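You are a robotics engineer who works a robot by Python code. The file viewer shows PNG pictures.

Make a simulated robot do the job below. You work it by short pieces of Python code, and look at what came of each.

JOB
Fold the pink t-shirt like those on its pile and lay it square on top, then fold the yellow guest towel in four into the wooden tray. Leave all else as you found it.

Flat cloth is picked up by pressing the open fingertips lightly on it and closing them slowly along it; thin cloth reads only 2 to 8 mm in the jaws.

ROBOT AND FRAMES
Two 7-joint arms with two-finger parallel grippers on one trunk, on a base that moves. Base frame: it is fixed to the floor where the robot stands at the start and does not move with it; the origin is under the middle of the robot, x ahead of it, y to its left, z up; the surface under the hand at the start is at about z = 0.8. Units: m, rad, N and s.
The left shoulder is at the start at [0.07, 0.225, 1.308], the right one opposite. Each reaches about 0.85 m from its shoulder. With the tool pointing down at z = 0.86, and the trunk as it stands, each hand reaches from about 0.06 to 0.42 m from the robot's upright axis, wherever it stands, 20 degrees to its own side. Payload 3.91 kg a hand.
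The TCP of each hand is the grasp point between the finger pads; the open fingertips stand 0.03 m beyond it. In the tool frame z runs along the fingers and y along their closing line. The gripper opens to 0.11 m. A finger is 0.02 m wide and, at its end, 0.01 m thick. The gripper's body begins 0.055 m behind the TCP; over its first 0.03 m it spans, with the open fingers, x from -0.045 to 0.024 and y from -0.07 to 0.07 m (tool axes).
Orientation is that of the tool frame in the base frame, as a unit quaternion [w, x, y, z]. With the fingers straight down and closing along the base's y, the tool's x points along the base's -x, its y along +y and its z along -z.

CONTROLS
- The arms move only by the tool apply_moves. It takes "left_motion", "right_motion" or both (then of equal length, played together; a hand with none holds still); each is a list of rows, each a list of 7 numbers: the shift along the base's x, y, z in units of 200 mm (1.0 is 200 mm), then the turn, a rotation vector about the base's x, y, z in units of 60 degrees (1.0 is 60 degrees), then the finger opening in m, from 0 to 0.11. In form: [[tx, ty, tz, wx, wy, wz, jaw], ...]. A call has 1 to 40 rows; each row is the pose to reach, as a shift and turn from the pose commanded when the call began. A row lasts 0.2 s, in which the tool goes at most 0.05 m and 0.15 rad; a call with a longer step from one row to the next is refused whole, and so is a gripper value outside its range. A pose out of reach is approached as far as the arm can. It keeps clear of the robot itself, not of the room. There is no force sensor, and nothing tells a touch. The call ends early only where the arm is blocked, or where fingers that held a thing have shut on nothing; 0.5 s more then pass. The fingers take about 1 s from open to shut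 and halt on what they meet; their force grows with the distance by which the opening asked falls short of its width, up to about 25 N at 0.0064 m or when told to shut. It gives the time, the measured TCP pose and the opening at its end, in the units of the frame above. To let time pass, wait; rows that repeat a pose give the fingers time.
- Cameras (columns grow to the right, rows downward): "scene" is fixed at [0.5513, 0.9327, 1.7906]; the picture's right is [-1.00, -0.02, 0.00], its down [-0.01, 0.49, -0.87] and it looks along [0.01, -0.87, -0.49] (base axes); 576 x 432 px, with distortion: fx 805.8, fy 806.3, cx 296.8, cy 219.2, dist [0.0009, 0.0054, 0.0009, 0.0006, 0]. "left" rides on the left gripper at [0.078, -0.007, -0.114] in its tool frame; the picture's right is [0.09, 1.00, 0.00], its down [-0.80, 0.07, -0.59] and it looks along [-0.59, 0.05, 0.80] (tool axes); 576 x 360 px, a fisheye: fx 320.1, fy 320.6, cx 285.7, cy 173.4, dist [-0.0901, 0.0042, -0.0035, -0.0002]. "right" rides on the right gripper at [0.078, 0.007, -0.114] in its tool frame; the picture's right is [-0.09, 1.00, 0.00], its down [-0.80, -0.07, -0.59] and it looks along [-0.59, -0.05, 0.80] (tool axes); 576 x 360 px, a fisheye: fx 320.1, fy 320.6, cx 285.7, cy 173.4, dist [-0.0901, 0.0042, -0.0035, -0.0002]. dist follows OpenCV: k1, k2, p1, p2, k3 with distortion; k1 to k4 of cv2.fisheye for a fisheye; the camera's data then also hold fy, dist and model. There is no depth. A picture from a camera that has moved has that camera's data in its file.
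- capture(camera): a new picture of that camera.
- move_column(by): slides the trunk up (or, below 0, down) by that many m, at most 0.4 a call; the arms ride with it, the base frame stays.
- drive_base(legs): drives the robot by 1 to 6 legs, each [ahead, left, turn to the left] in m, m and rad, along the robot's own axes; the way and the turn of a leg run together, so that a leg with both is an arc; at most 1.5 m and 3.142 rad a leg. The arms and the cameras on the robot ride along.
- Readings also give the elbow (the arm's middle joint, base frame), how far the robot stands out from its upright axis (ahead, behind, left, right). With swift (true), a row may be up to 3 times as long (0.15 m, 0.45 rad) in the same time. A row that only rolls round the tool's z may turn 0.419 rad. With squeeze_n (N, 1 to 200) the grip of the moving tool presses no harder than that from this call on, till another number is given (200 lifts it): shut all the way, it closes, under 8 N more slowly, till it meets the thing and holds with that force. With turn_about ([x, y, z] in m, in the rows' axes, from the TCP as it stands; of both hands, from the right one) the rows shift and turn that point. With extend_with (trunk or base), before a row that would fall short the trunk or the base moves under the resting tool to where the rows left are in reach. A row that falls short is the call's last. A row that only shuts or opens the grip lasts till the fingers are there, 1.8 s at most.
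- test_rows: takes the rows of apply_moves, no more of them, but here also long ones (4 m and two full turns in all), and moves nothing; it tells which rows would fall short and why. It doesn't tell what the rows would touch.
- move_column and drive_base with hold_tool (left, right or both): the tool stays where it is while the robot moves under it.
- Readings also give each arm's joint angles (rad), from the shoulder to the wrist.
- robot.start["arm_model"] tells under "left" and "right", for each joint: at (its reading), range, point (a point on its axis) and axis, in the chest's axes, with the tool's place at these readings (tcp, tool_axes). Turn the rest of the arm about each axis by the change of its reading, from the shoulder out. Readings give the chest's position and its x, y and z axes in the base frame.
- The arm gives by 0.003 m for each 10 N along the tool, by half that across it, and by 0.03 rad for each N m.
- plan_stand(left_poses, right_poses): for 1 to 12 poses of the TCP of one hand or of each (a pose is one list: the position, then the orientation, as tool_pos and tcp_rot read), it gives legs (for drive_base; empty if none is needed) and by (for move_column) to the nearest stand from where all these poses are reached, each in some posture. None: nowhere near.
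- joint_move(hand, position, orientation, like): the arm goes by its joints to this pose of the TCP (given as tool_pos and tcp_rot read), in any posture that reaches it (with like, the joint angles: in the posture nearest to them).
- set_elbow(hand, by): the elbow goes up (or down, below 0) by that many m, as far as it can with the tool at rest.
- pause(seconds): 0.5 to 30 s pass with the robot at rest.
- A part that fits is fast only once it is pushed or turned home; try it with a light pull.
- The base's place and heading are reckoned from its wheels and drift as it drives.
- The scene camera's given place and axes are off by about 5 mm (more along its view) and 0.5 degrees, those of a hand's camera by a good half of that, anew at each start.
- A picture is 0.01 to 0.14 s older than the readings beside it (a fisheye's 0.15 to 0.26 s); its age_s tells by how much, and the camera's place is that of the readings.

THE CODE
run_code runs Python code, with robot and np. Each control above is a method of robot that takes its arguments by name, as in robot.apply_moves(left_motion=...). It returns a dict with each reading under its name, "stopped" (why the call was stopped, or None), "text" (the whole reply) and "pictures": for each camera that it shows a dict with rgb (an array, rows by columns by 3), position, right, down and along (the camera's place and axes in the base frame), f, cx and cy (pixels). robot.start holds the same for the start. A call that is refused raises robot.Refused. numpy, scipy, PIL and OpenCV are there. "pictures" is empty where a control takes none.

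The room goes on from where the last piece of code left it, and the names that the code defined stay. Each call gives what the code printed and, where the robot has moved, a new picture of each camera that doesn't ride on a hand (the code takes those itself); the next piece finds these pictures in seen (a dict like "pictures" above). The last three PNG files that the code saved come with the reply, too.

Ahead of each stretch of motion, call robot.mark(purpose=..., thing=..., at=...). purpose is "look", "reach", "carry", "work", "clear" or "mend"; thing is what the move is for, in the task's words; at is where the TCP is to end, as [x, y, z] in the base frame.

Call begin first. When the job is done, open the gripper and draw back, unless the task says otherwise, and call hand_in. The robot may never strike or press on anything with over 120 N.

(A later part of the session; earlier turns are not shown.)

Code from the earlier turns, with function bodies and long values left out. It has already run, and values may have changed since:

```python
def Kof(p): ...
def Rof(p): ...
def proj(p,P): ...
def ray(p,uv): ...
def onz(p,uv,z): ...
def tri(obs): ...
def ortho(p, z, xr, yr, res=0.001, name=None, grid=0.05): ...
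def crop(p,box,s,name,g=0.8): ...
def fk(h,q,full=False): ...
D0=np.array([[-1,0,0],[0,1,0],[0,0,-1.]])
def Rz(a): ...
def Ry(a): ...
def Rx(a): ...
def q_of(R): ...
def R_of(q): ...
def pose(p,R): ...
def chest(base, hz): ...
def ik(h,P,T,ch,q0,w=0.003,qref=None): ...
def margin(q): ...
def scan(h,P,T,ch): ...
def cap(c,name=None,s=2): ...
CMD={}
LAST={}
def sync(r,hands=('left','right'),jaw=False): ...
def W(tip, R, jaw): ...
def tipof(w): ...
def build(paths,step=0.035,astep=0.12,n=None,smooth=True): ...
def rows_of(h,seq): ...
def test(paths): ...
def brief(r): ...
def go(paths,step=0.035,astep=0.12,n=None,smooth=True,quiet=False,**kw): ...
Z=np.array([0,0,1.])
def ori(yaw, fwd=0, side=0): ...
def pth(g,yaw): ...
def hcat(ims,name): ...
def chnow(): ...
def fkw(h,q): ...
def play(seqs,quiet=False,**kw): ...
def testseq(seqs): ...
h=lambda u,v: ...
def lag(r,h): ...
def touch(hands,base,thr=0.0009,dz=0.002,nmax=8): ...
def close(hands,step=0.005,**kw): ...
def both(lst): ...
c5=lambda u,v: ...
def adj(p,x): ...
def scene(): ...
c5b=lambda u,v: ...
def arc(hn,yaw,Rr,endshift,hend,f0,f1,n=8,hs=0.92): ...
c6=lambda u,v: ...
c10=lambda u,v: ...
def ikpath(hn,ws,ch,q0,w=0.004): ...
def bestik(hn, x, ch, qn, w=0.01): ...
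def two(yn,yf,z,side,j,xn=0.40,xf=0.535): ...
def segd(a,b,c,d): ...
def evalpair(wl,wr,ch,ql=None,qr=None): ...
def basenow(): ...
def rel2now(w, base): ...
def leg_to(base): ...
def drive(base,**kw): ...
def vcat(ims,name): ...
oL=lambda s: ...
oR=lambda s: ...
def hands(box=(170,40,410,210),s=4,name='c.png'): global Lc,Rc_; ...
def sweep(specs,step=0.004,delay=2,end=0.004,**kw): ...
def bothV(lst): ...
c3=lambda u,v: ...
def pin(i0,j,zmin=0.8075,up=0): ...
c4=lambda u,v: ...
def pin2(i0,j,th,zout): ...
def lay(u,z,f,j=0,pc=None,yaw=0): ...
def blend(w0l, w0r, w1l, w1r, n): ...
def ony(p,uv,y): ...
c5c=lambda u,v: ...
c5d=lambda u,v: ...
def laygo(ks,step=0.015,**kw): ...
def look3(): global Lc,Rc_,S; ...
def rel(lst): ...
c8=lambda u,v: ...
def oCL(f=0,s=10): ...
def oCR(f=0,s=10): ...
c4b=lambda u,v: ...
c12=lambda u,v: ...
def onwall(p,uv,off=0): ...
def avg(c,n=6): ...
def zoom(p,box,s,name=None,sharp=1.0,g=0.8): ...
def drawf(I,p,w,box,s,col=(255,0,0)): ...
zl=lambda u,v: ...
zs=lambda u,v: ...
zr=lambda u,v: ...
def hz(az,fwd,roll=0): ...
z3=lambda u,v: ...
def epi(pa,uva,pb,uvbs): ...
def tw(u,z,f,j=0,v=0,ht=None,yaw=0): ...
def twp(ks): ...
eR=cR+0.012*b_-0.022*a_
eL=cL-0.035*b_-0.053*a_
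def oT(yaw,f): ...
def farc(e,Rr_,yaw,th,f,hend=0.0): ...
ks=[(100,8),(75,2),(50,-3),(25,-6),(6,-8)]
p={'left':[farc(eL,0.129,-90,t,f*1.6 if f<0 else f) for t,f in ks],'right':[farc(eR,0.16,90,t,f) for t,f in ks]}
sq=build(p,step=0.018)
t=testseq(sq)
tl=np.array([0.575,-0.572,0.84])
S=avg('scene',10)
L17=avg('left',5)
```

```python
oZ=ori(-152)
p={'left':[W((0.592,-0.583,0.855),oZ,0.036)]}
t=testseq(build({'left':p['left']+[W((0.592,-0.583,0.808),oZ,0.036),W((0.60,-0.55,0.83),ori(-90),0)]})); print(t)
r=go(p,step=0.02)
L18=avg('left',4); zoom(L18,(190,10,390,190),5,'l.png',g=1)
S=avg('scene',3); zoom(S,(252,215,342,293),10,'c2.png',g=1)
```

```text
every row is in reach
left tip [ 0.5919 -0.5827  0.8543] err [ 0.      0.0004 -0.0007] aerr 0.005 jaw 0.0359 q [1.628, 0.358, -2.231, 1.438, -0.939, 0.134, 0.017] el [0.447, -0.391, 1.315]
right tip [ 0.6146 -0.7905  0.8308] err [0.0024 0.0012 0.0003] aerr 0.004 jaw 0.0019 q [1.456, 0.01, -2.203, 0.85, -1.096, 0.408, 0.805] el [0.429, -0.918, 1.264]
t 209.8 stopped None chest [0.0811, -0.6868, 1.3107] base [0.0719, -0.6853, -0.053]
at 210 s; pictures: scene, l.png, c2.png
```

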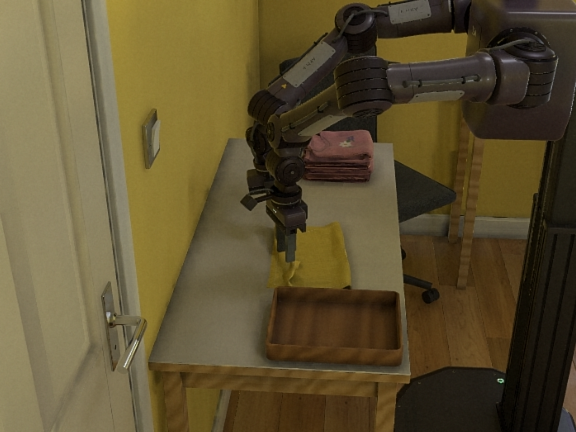

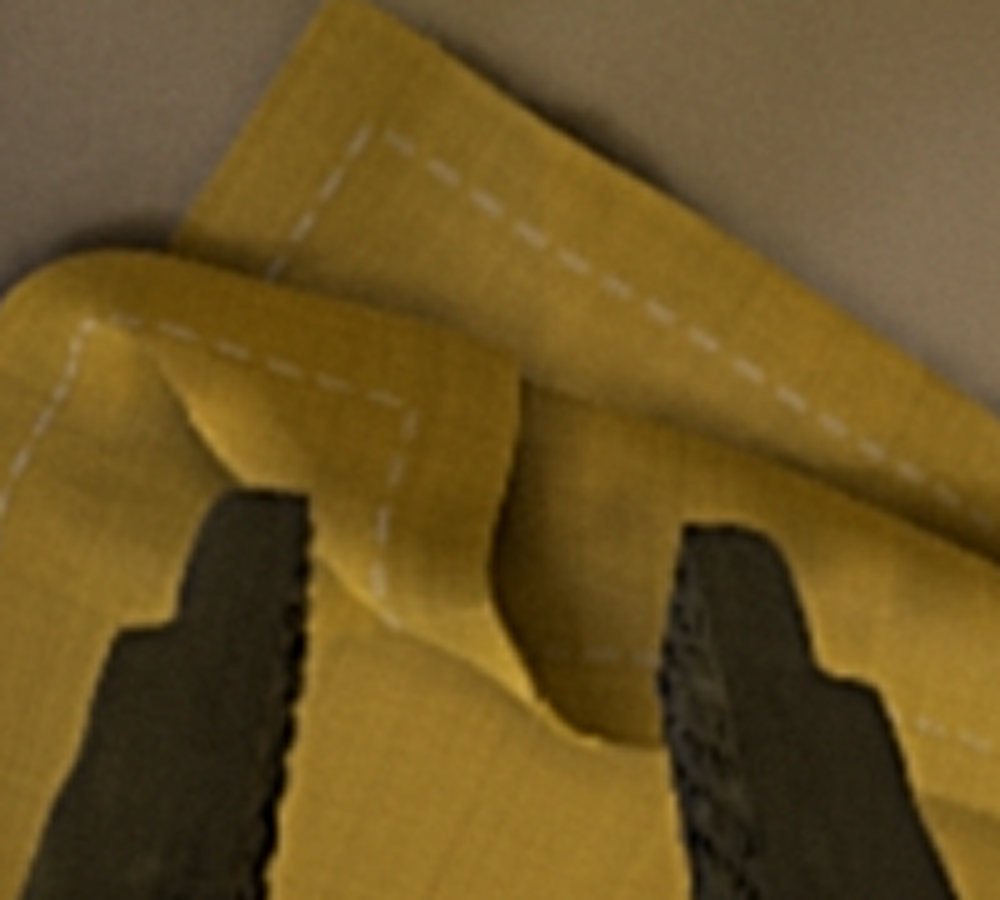

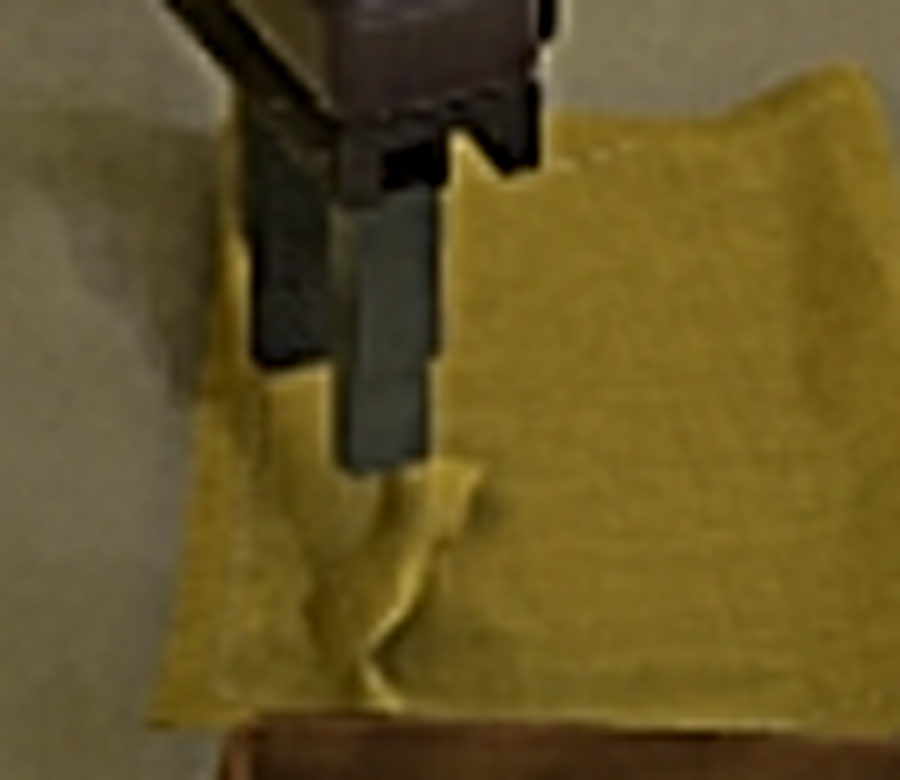

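```python
S=avg('scene'); crop(S,(0,0,576,432),2,'a.png')
L=avg('left',4); Rr=avg('right',4)
crop(L,(0,0,576,360),2,'b.png'); crop(Rr,(0,0,576,360),2,'c.png')
print(LAST['text'])
```

```text
t: 209.8
left_tool_pos: [0.592, -0.5826, 0.8843]
left_tcp_rot: [0.001, 0.977, 0.213, -0.002]
left_grip_width: 0.0359
left_joint angles: [1.628, 0.358, -2.231, 1.438, -0.939, 0.134, 0.017]
left_elbow: [0.447, -0.391, 1.315]
right_tool_pos: [0.6189, -0.7902, 0.8605]
right_tcp_rot: [0.052, 0.731, -0.678, -0.049]
right_grip_width: 0.0019
right_joint angles: [1.456, 0.01, -2.203, 0.85, -1.096, 0.408, 0.805]
right_elbow: [0.429, -0.918, 1.264]
left joints allow a turn about the tool's z of: [3.142, -3.316]
trunk travel left (down, up): [-0.806, 0.134]
robot x, y, heading: [0.0719, -0.6853, -0.053]
stands out: [0.63, 0.26, 0.4, 0.29]
chest position: [0.0811, -0.6868, 1.3107]
chest axes: [[0.9986, -0.0535, -0.0052], [0.0535, 0.9986, -0.0004], [0.0053, 0.0001, 1.0]]
at 210 s; pictures: a.png, b.png, c.png
```

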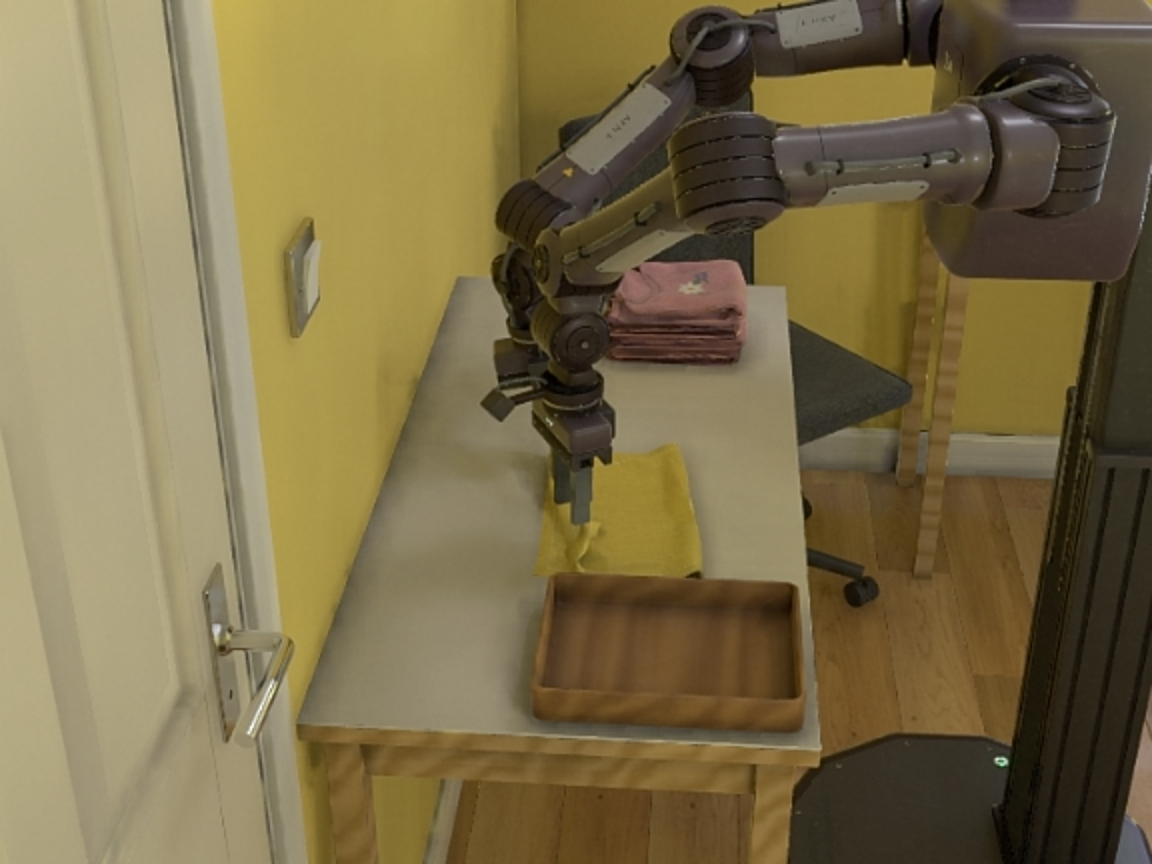

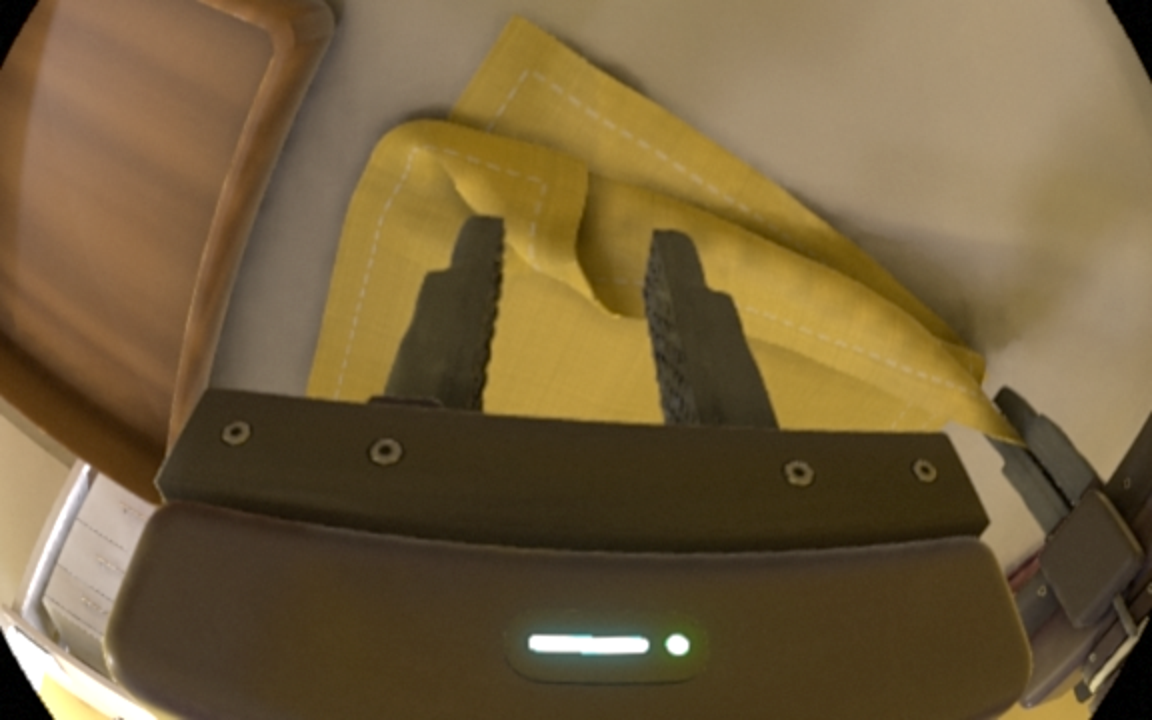

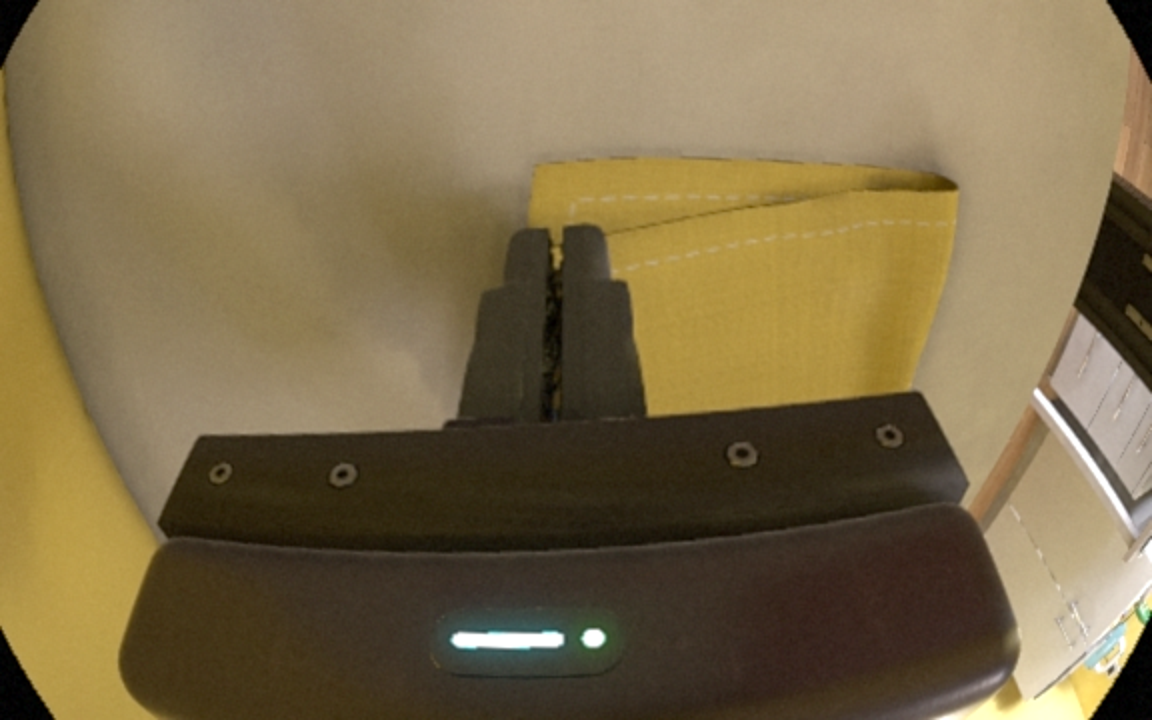

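```python
I1=zoom(L,(190,10,390,190),5); I2=zoom(L17,(240,5,360,165),6); I3=zoom(S,(255,240,325,300),12)
hcat([I1,I2],'a.png'); I3.save('b.png')
def u18(u,v): return (190+(u+.5)/5-.5,10+(v+.5)/5-.5)
def u17(u,v): return (240+(u+.5)/6-.5,5+(v+.5)/6-.5)
print(tri([(L18,u18(518,350)),(L17,u17(385,520))]))
print(tri([(L18,u18(412,408)),(L17,u17(320,487))]))
print(L17['position'],L18['position'])
```

```text
(array([ 0.60131578, -0.58235169,  0.79925554]), [0.0002, 0.0002])
(array([ 0.59191045, -0.57247061,  0.81254241]), [0.0001, 0.0001])
[ 0.5837 -0.4846  1.0428] [ 0.661  -0.5427  0.9973]
at 210 s; pictures: a.png, b.png
```

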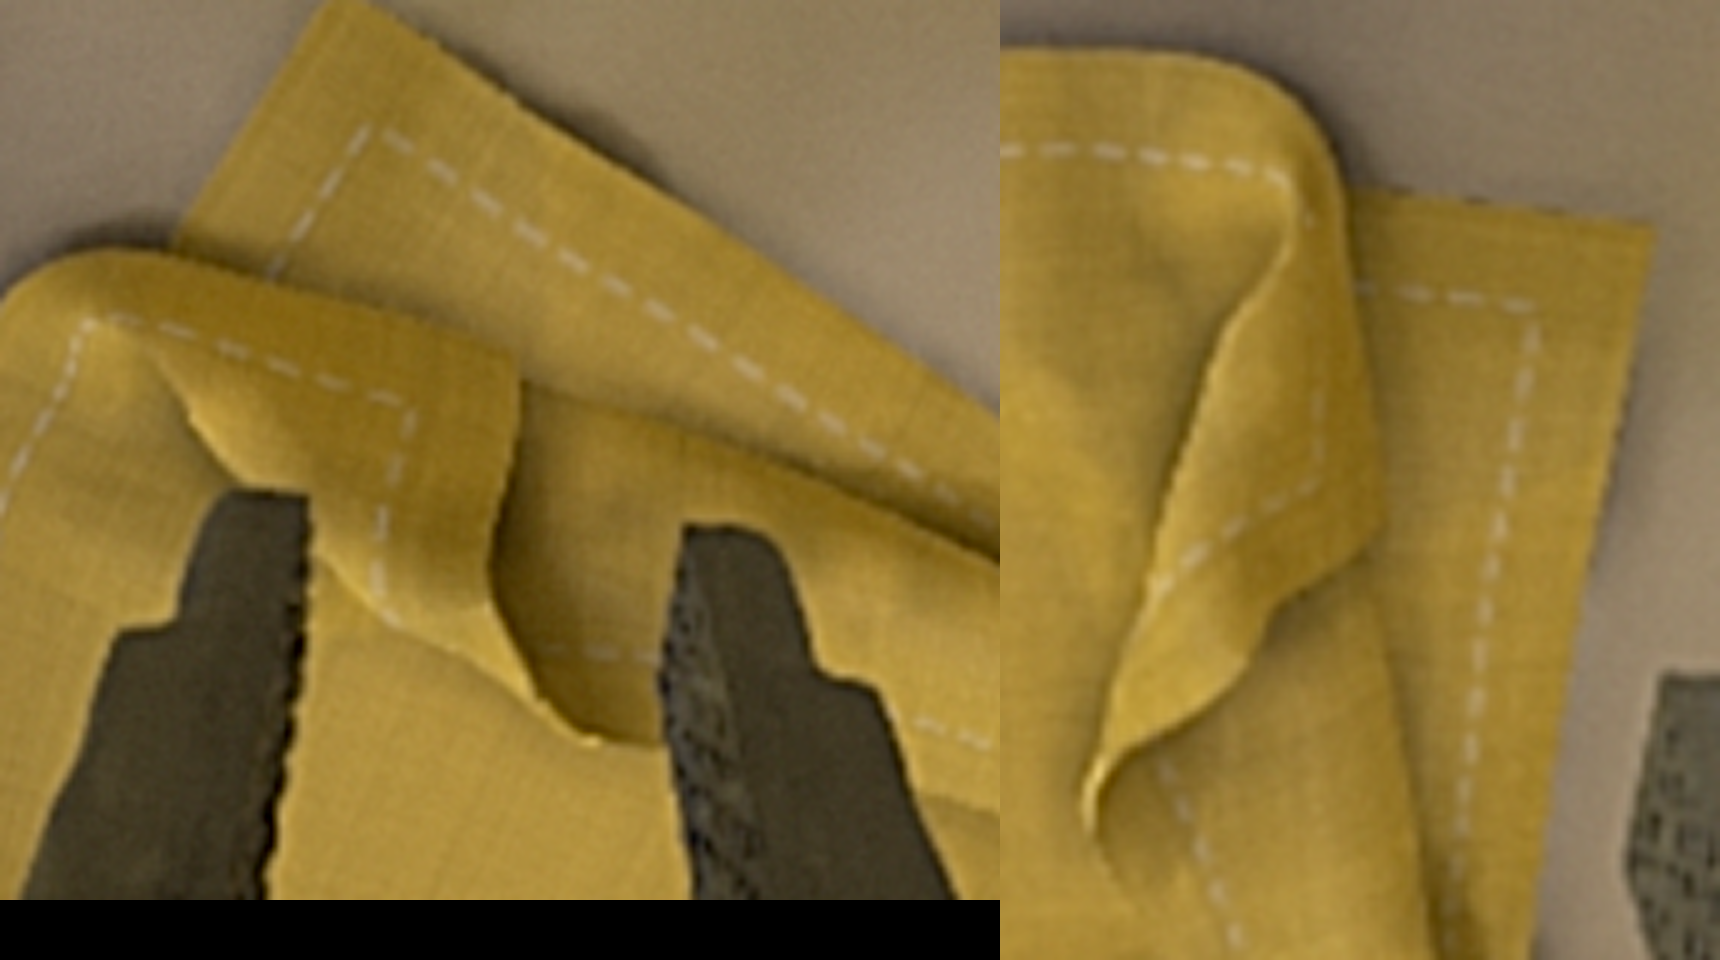

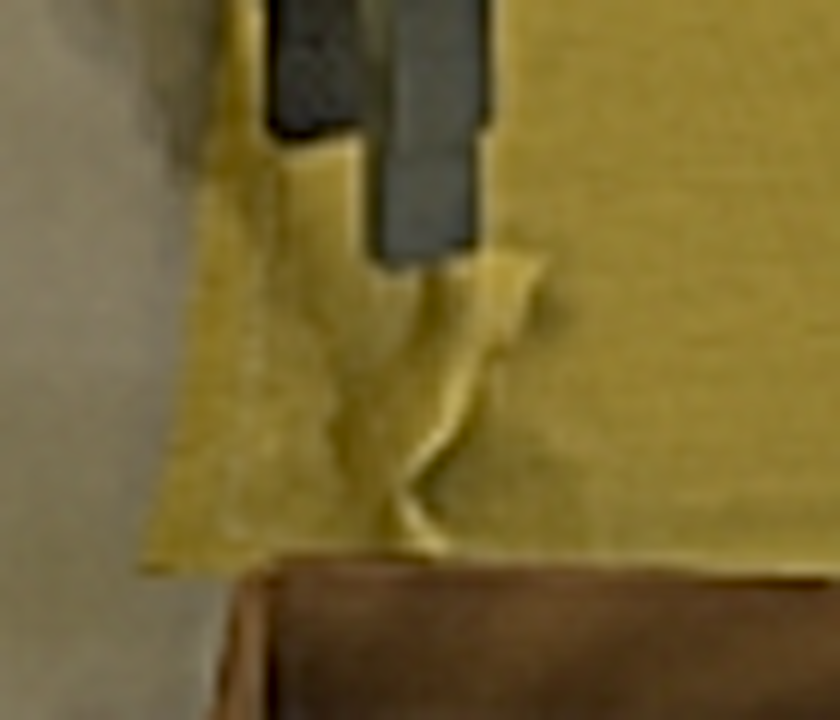

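```python
oZ=CMD['left'][1]
robot.mark(purpose='reach',thing='yellow guest towel (upper left corner)',at=[0.594,-0.583,0.84])
w=W((0.594,-0.583,0.810),oZ,0.036)
go({'left':[w]},step=0.02)
L19=avg('left',4); I=zoom(L19,(190,40,390,210),5); I.save('a.png')
S=avg('scene'); zoom(S,(255,240,325,300),12,'b.png')
```

```text
left tip [ 0.5944 -0.5831  0.809 ] err [ 0.0005  0.     -0.001 ] aerr 0.004 jaw 0.0359 q [1.494, 0.326, -2.197, 1.307, -0.918, 0.089, -0.051] el [0.448, -0.401, 1.277]
right tip [ 0.6145 -0.7901  0.8304] err [ 0.0023  0.0016 -0.0001] aerr 0.004 jaw 0.0019 q [1.456, 0.01, -2.203, 0.85, -1.096, 0.407, 0.805] el [0.429, -0.918, 1.264]
t 211.0 stopped None chest [0.0812, -0.6865, 1.3105] base [0.0719, -0.6853, -0.053]
at 211 s; pictures: scene, a.png, b.png
```

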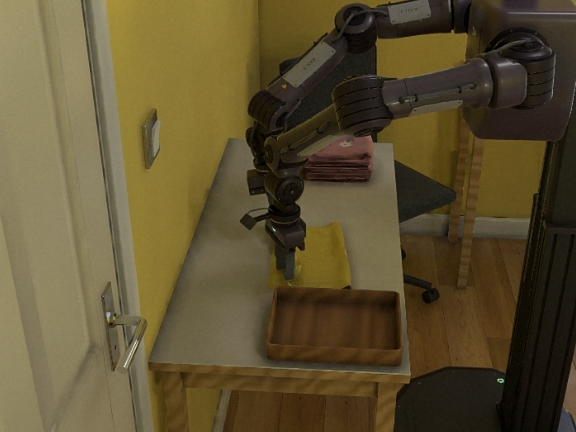

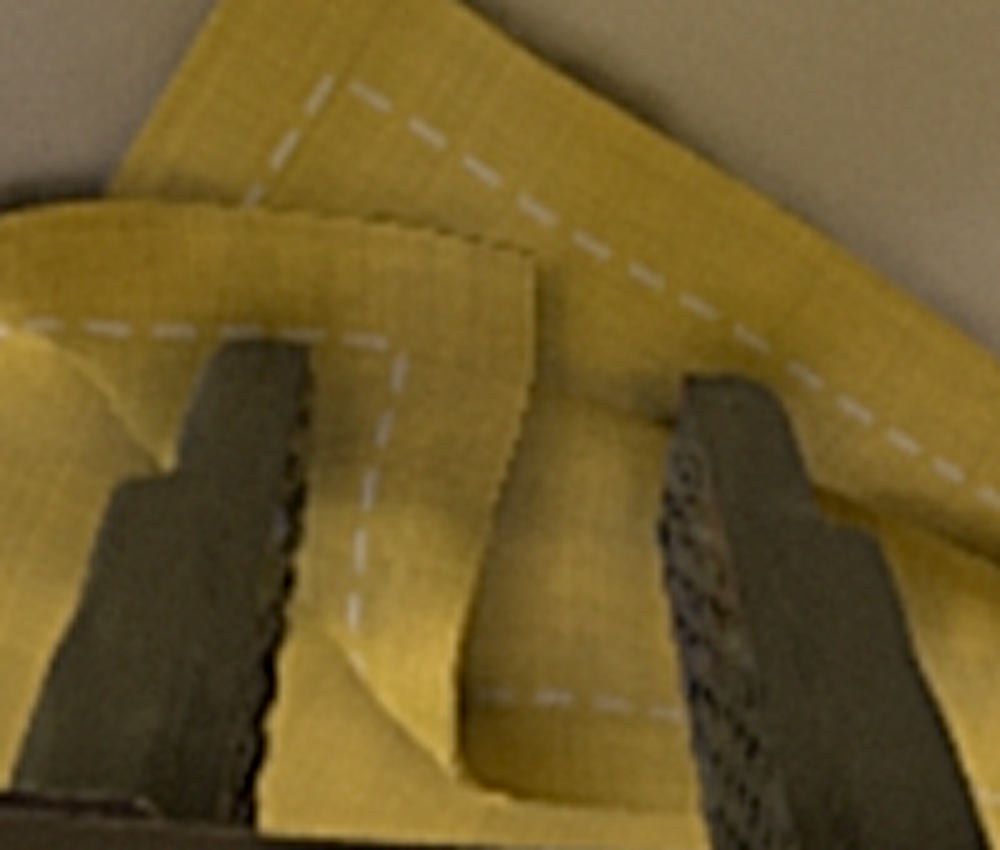

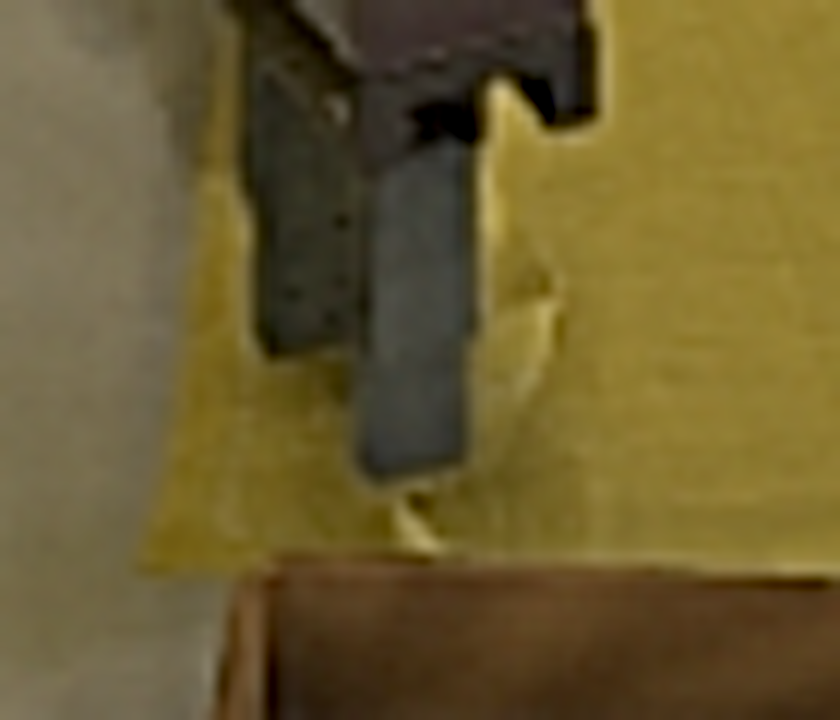

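```python
robot.mark(purpose='reach',thing='yellow guest towel (upper left corner)',at=[0.588,-0.569,0.839])
d=-oZ[:,1]
p,R,j=CMD['left']
js=[0.032,0.028,0.024,0.020,0.016,0.016,0.016]; sh=[0,0,0.002,0.004,0.006,0.008,0.010]
play({'left':[(p+d*s,R,jj) for s,jj in zip(sh,js)]})
L20=avg('left',4); I=zoom(L20,(190,40,390,210),5); I.save('a.png')
S=avg('scene'); zoom(S,(255,240,325,300),12,'b.png')
```

```text
left tip [ 0.5903 -0.5737  0.8097] err [ 0.0005  0.0004 -0.0003] aerr 0.006 jaw 0.0149 q [1.501, 0.361, -2.201, 1.346, -0.909, 0.07, -0.056] el [0.445, -0.39, 1.279]
right tip [ 0.6144 -0.7902  0.8305] err [ 0.0022  0.0015 -0.    ] aerr 0.004 jaw 0.0019 q [1.456, 0.01, -2.203, 0.85, -1.096, 0.407, 0.805] el [0.429, -0.918, 1.264]
t 213.2 stopped None chest [0.081, -0.6865, 1.3105] base [0.0719, -0.6853, -0.053]
at 213 s; pictures: scene, a.png, b.png
```

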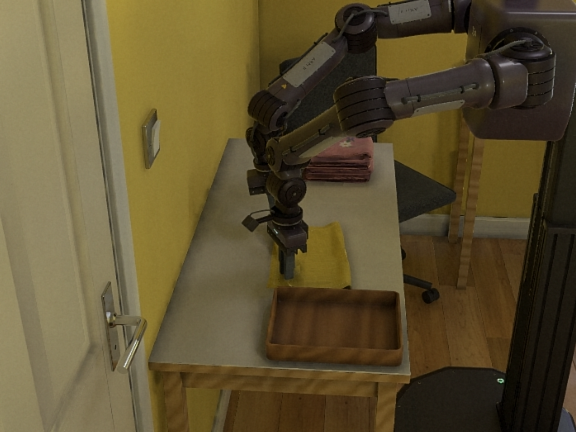

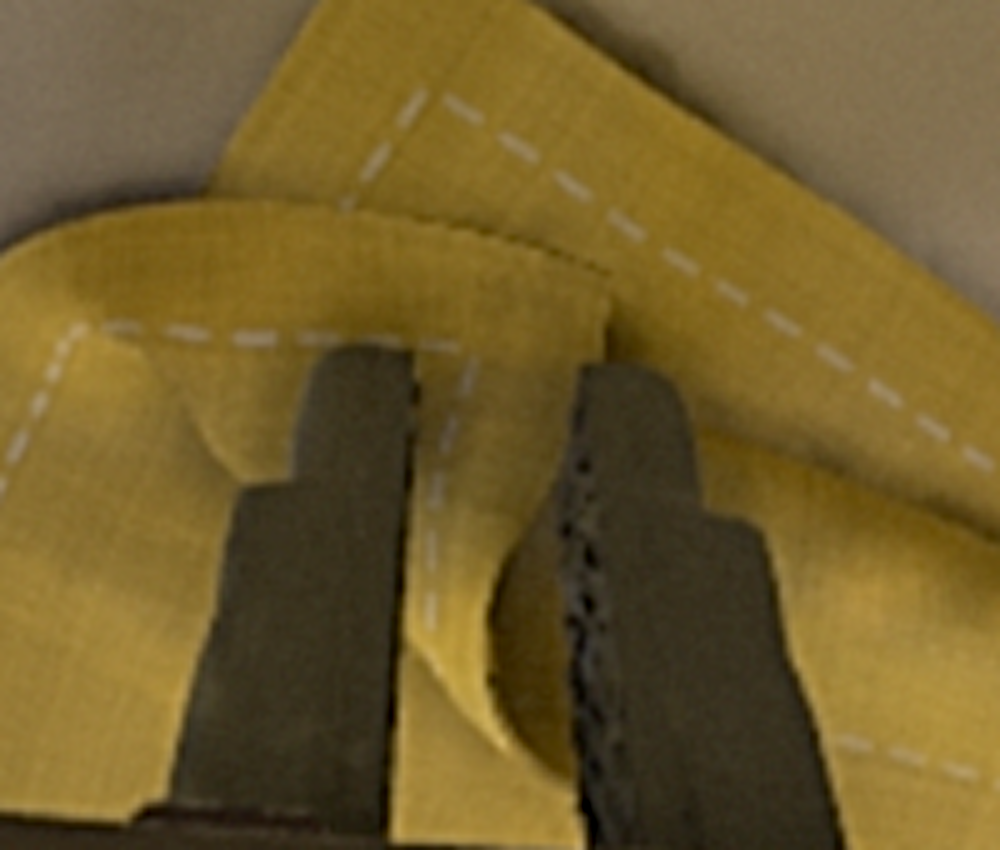

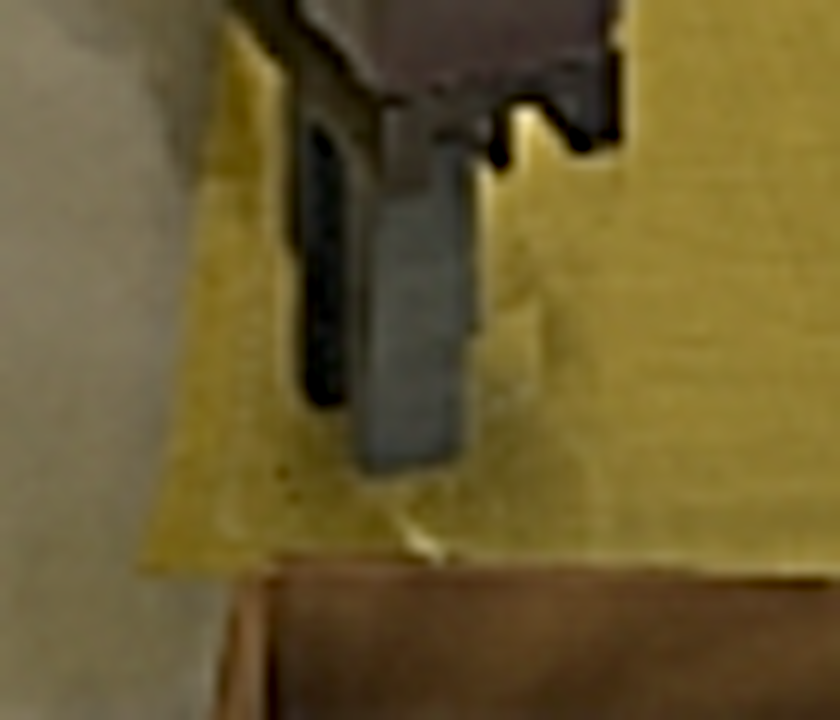

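```python
p,R,j=CMD['left']
xt=R[:,0]
rows=[(p+np.array([0,0,-0.002]),R,0.016),(p+np.array([0,0,-0.004]),R,0.016),(p+np.array([0,0,-0.004]),R,0.012),(p+np.array([0,0,-0.004])+d*0.001,R,0.008),(p+np.array([0,0,-0.004])+d*0.002,R,0.004),(p+np.array([0,0,-0.004])+d*0.003,R,0.0)]
play({'left':rows})
L21=avg('left',3); I1=zoom(L21,(210,40,370,210),5)
I1.save('a.png')
```

```text
left tip [ 0.589  -0.5718  0.806 ] err [ 0.0006 -0.0006 -0.    ] aerr 0.006 jaw 0.0021 q [1.492, 0.358, -2.204, 1.333, -0.911, 0.073, -0.061] el [0.445, -0.392, 1.276]
right tip [ 0.6142 -0.7904  0.8305] err [ 0.002   0.0013 -0.    ] aerr 0.004 jaw 0.0019 q [1.454, 0.009, -2.204, 0.848, -1.096, 0.408, 0.805] el [0.429, -0.918, 1.264]
t 215.4 stopped None chest [0.0805, -0.6868, 1.3105] base [0.0719, -0.6853, -0.053]
at 215 s; pictures: scene, a.png
```

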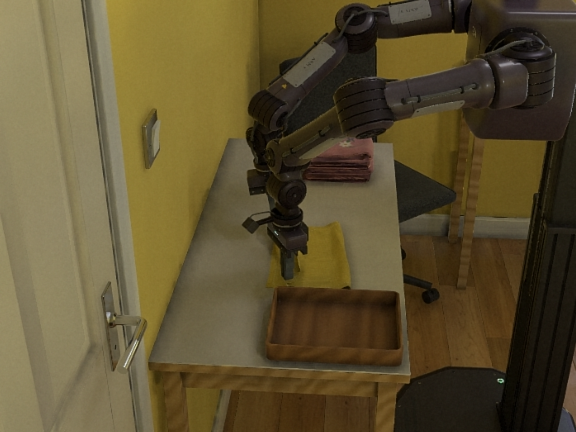

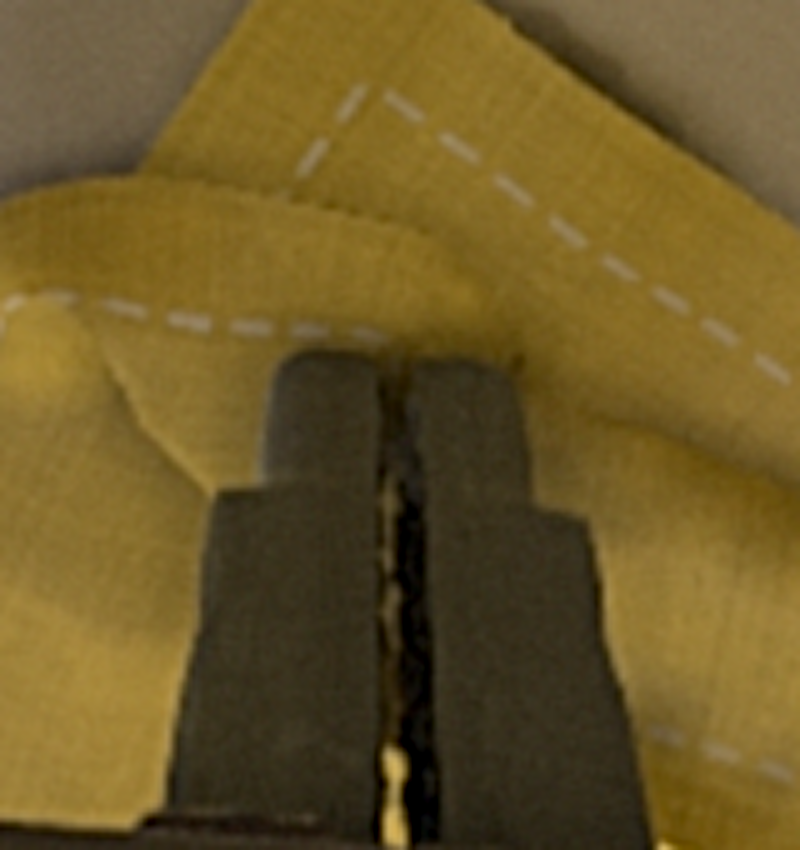

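```python
robot.mark(purpose='mend',thing='yellow guest towel (upper left corner)',at=[0.598,-0.555,0.868])
pl=[W((0.590,-0.569,0.820),ori(-140),0),W((0.598,-0.555,0.838),ori(-105),0)]
sq=build({'left':pl},step=0.012); print(testseq(sq))
play(sq)
L22=avg('left',3); crop(L22,(100,0,476,230),3,'a.png')
S=avg('scene'); zoom(S,(250,210,360,300),9,'b.png')
Rr=avg('right',3); crop(Rr,(200,40,500,230),3,'c.png')
```

```text
every row is in reach
left tip [ 0.5985 -0.5541  0.8376] err [ 0.0005  0.001  -0.0004] aerr 0.003 jaw 0.002 q [1.459, 0.478, -2.007, 1.368, -1.07, -0.003, 0.642] el [0.434, -0.359, 1.272]
right tip [ 0.6143 -0.7901  0.8305] err [ 0.0021  0.0016 -0.    ] aerr 0.004 jaw 0.0019 q [1.456, 0.01, -2.203, 0.852, -1.096, 0.407, 0.805] el [0.429, -0.918, 1.264]
t 217.5 stopped None chest [0.081, -0.6864, 1.3102] base [0.0719, -0.6853, -0.053]
at 217 s; pictures: scene, a.png, b.png, c.png
```

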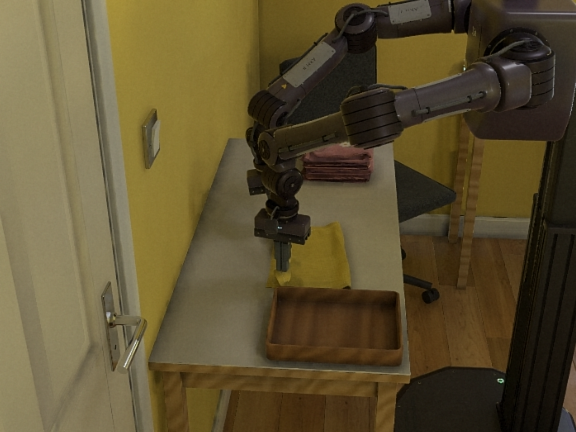

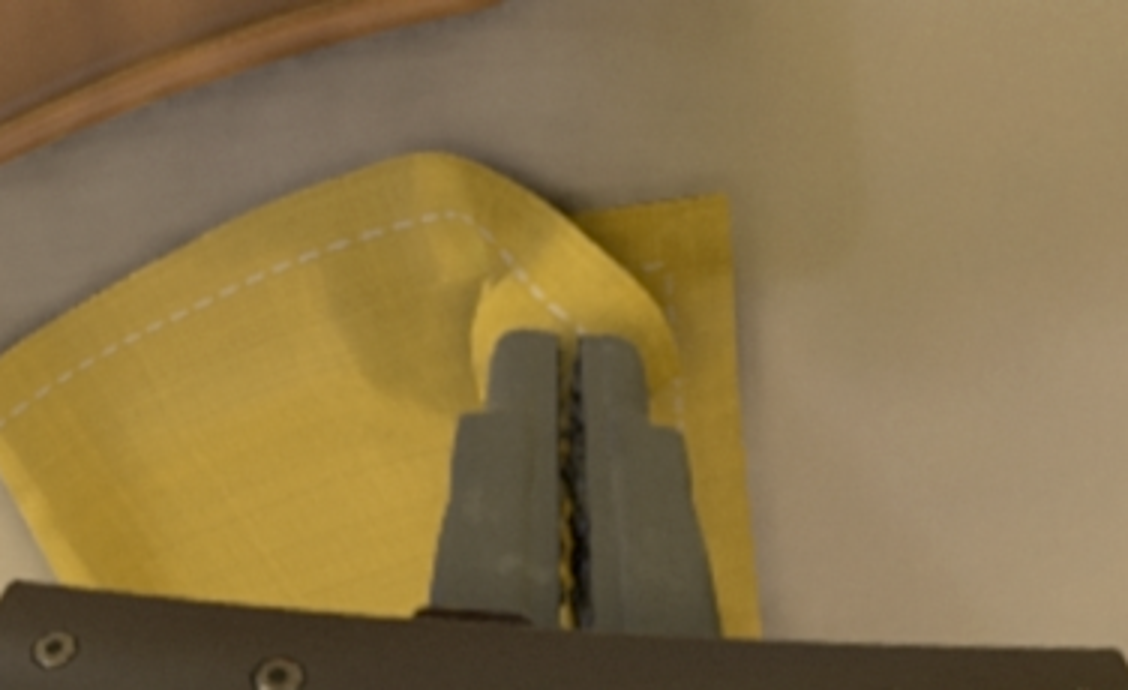

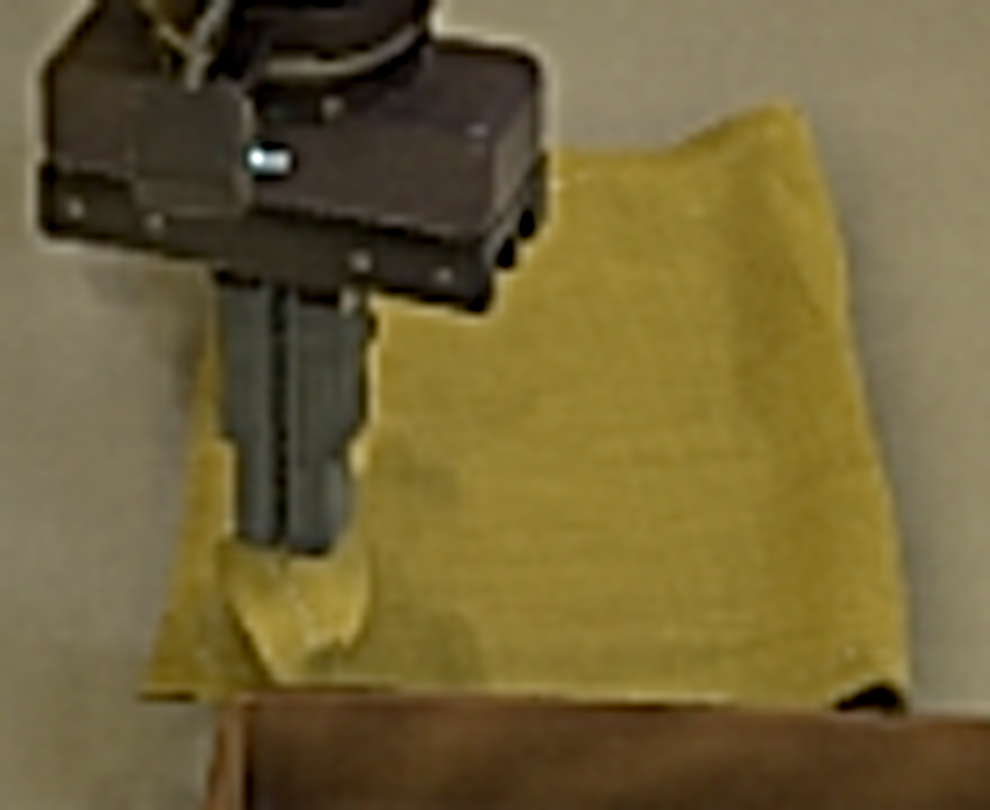

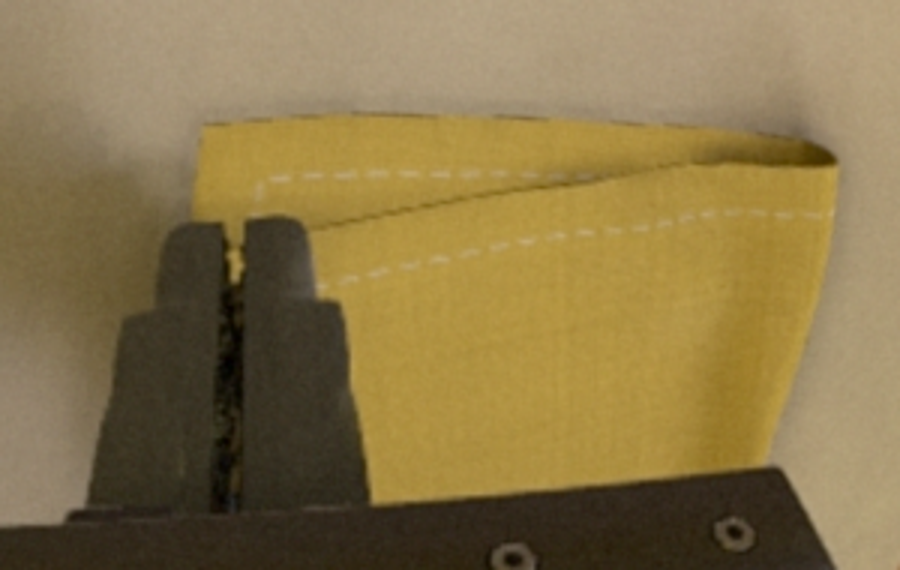

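```python
def c3(box,u,v,s=3): return (box[0]+(u+.5)/s-.5,box[1]+(v+.5)/s-.5)
bR=(200,40); bL=(100,0)
print('R lower corner',onz(Rr,c3(bR,202,125),0.802))
print('R lower edge',[onz(Rr,c3(bR,u,v),0.802).round(4) for u,v in [(370,114),(550,118),(700,128),(790,140)]])
print('R lower far edge',onz(Rr,c3(bR,193,215),0.802))
print('R fold',onz(Rr,c3(bR,836,160),0.808),onz(Rr,c3(bR,772,465),0.805))
print('R upper edge',[onz(Rr,c3(bR,u,v),z).round(4) for u,v,z in [(312,230,0.829),(400,212,0.825),(550,185,0.818),(700,162,0.815)]])
print('R finger near',onz(Rr,c3(bR,235,220),0.8305))
print('L lower corner',onz(L22,c3(bL,727,195),0.802),onz(L22,c3(bL,575,212),0.802),onz(L22,c3(bL,762,630),0.802))
print('L upper edge',[onz(L22,c3(bL,u,v),z).round(4) for u,v,z in [(0,352,0.81),(100,292,0.806),(250,212,0.805),(430,152,0.808)]])
print('L finger near',onz(L22,c3(bL,570,333),0.8376))
crop(L22,(0,0,576,360),2,'a.png')
ortho(S,0.803,(0.40,0.68),(-0.86,-0.46),0.0004,'b.png')
```

```text
R lower corner [[ 0.62094043 -0.80628066  0.802     ]]
R lower edge [array([[ 0.5884, -0.8068,  0.802 ]]), array([[ 0.5496, -0.8057,  0.802 ]]), array([[ 0.5104, -0.8047,  0.802 ]]), array([[ 0.4813, -0.8033,  0.802 ]])]
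R lower far edge [[ 0.6234175  -0.78746477  0.802     ]]
R fold [[ 0.46894991 -0.80123716  0.808     ]] [[ 0.45636599 -0.7016068   0.805     ]]
R upper edge [array([[ 0.6051, -0.7954,  0.829 ]]), array([[ 0.5884, -0.796 ,  0.825 ]]), array([[ 0.5559, -0.7974,  0.818 ]]), array([[ 0.5183, -0.8016,  0.815 ]])]
R finger near [[ 0.6183068  -0.79903886  0.8305    ]]
L lower corner [[ 0.63673057 -0.53677401  0.802     ]] [[ 0.6068085  -0.53428475  0.802     ]] [[ 0.62989849 -0.65279606  0.802     ]]
L upper edge [array([[ 0.474 , -0.5238,  0.81  ]]), array([[ 0.505 , -0.5207,  0.806 ]]), array([[ 0.5449, -0.5156,  0.805 ]]), array([[ 0.5839, -0.5139,  0.808 ]])]
L finger near [[ 0.6033014  -0.54346315  0.8376    ]]
at 217 s; pictures: a.png, b.png
```

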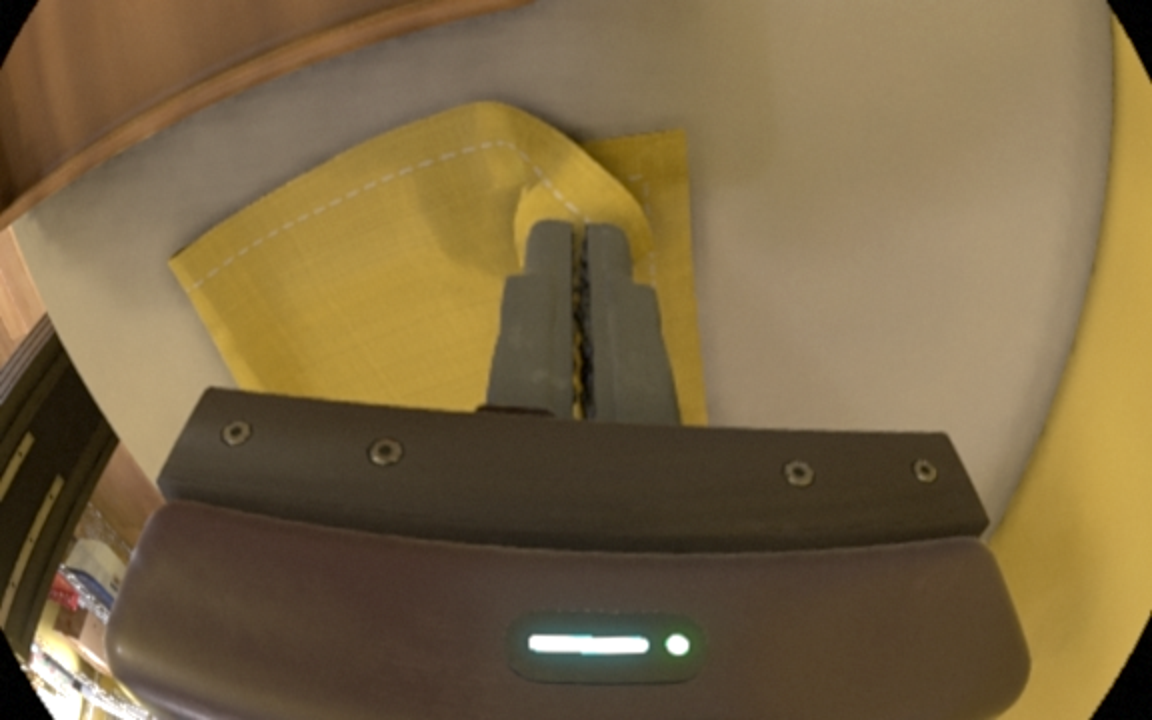

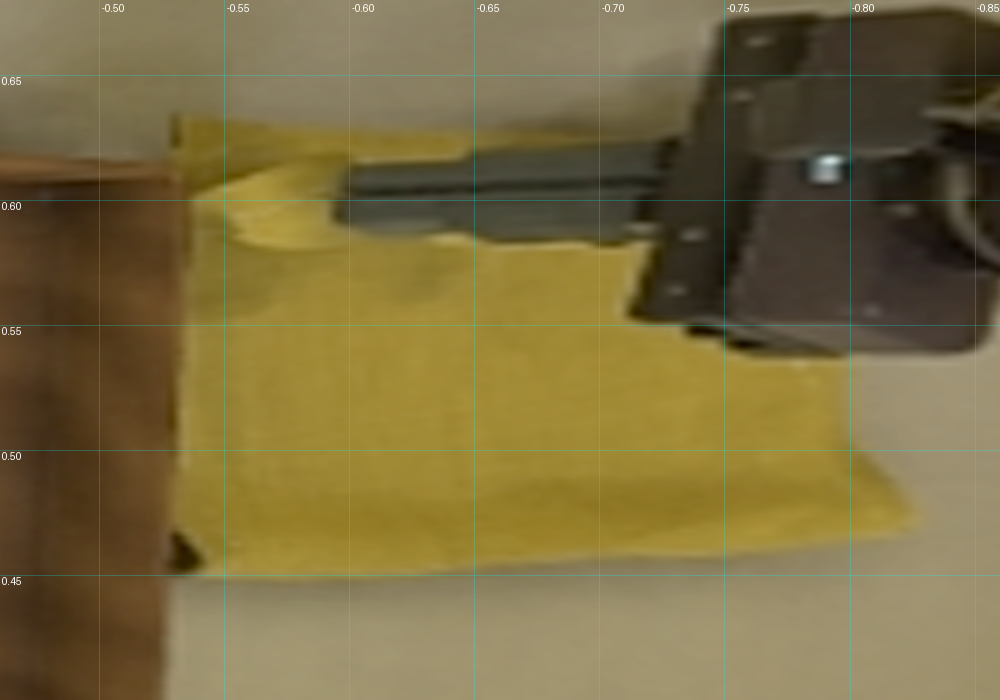

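```python
aa=np.array([np.cos(np.radians(-2.4)),np.sin(np.radians(-2.4)),0]); vv=np.array([-aa[1],aa[0],0])
FL=np.array([0.634,-0.536,0]); FR=np.array([0.621,-0.8063,0])
def oA(yaw,f): return Rz(-2.4)@Ry(-f)@Rz(yaw)@D0
def PL(d,z,off=0.031): return FL-aa*d-vv*off+Z*z     # d: back from the far edge
def PR(d,z,off=0.005): return FR-aa*d+vv*off+Z*z
pl=[W(PL(0.050,0.885,0.026),oA(-90,-5),0),W(PL(0.105,0.935),oA(-90,-10),0)]
pr=[W(PR(0.050,0.880,0.012),oA(90,-10),0),W(PR(0.110,0.927),oA(90,-12),0)]
sq=build({'left':pl,'right':pr},step=0.02); print(testseq(sq))
print([tipof(w).round(3) for w in pl+pr])
```

```text
every row is in reach
[array([ 0.583, -0.56 ,  0.885]), array([ 0.528, -0.563,  0.935]), array([ 0.572, -0.792,  0.88 ]), array([ 0.511, -0.797,  0.927])]
at 217 s; pictures: scene
```

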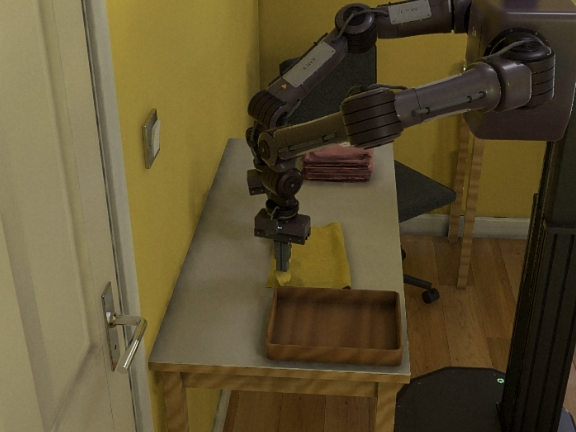

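```python
robot.mark(purpose='mend',thing='yellow guest towel (square the first fold)',at=[0.53,-0.563,0.965])
play(sq)
def look3():
    global L,Rr,S
    L=avg('left',3); Rr=avg('right',3); S=avg('scene')
    crop(L,(0,0,576,260),2,'a.png'); crop(Rr,(0,0,576,260),2,'b.png'); zoom(S,(240,170,400,310),6,'c.png')
look3()
```

```text
left tip [ 0.5278 -0.5626  0.9356] err [ 0.     -0.      0.0006] aerr 0.002 jaw 0.002 q [1.7, 0.546, -2.019, 1.665, -1.257, 0.229, 1.11] el [0.428, -0.34, 1.335]
right tip [ 0.5127 -0.7962  0.9269] err [ 0.0014  0.0007 -0.0001] aerr 0.004 jaw 0.0019 q [1.644, 0.356, -1.977, 1.546, -1.276, 0.265, 1.166] el [0.414, -1.018, 1.322]
t 219.5 stopped None chest [0.0796, -0.6871, 1.3092] base [0.0719, -0.6853, -0.053]
at 220 s; pictures: scene, a.png, b.png, c.png
```

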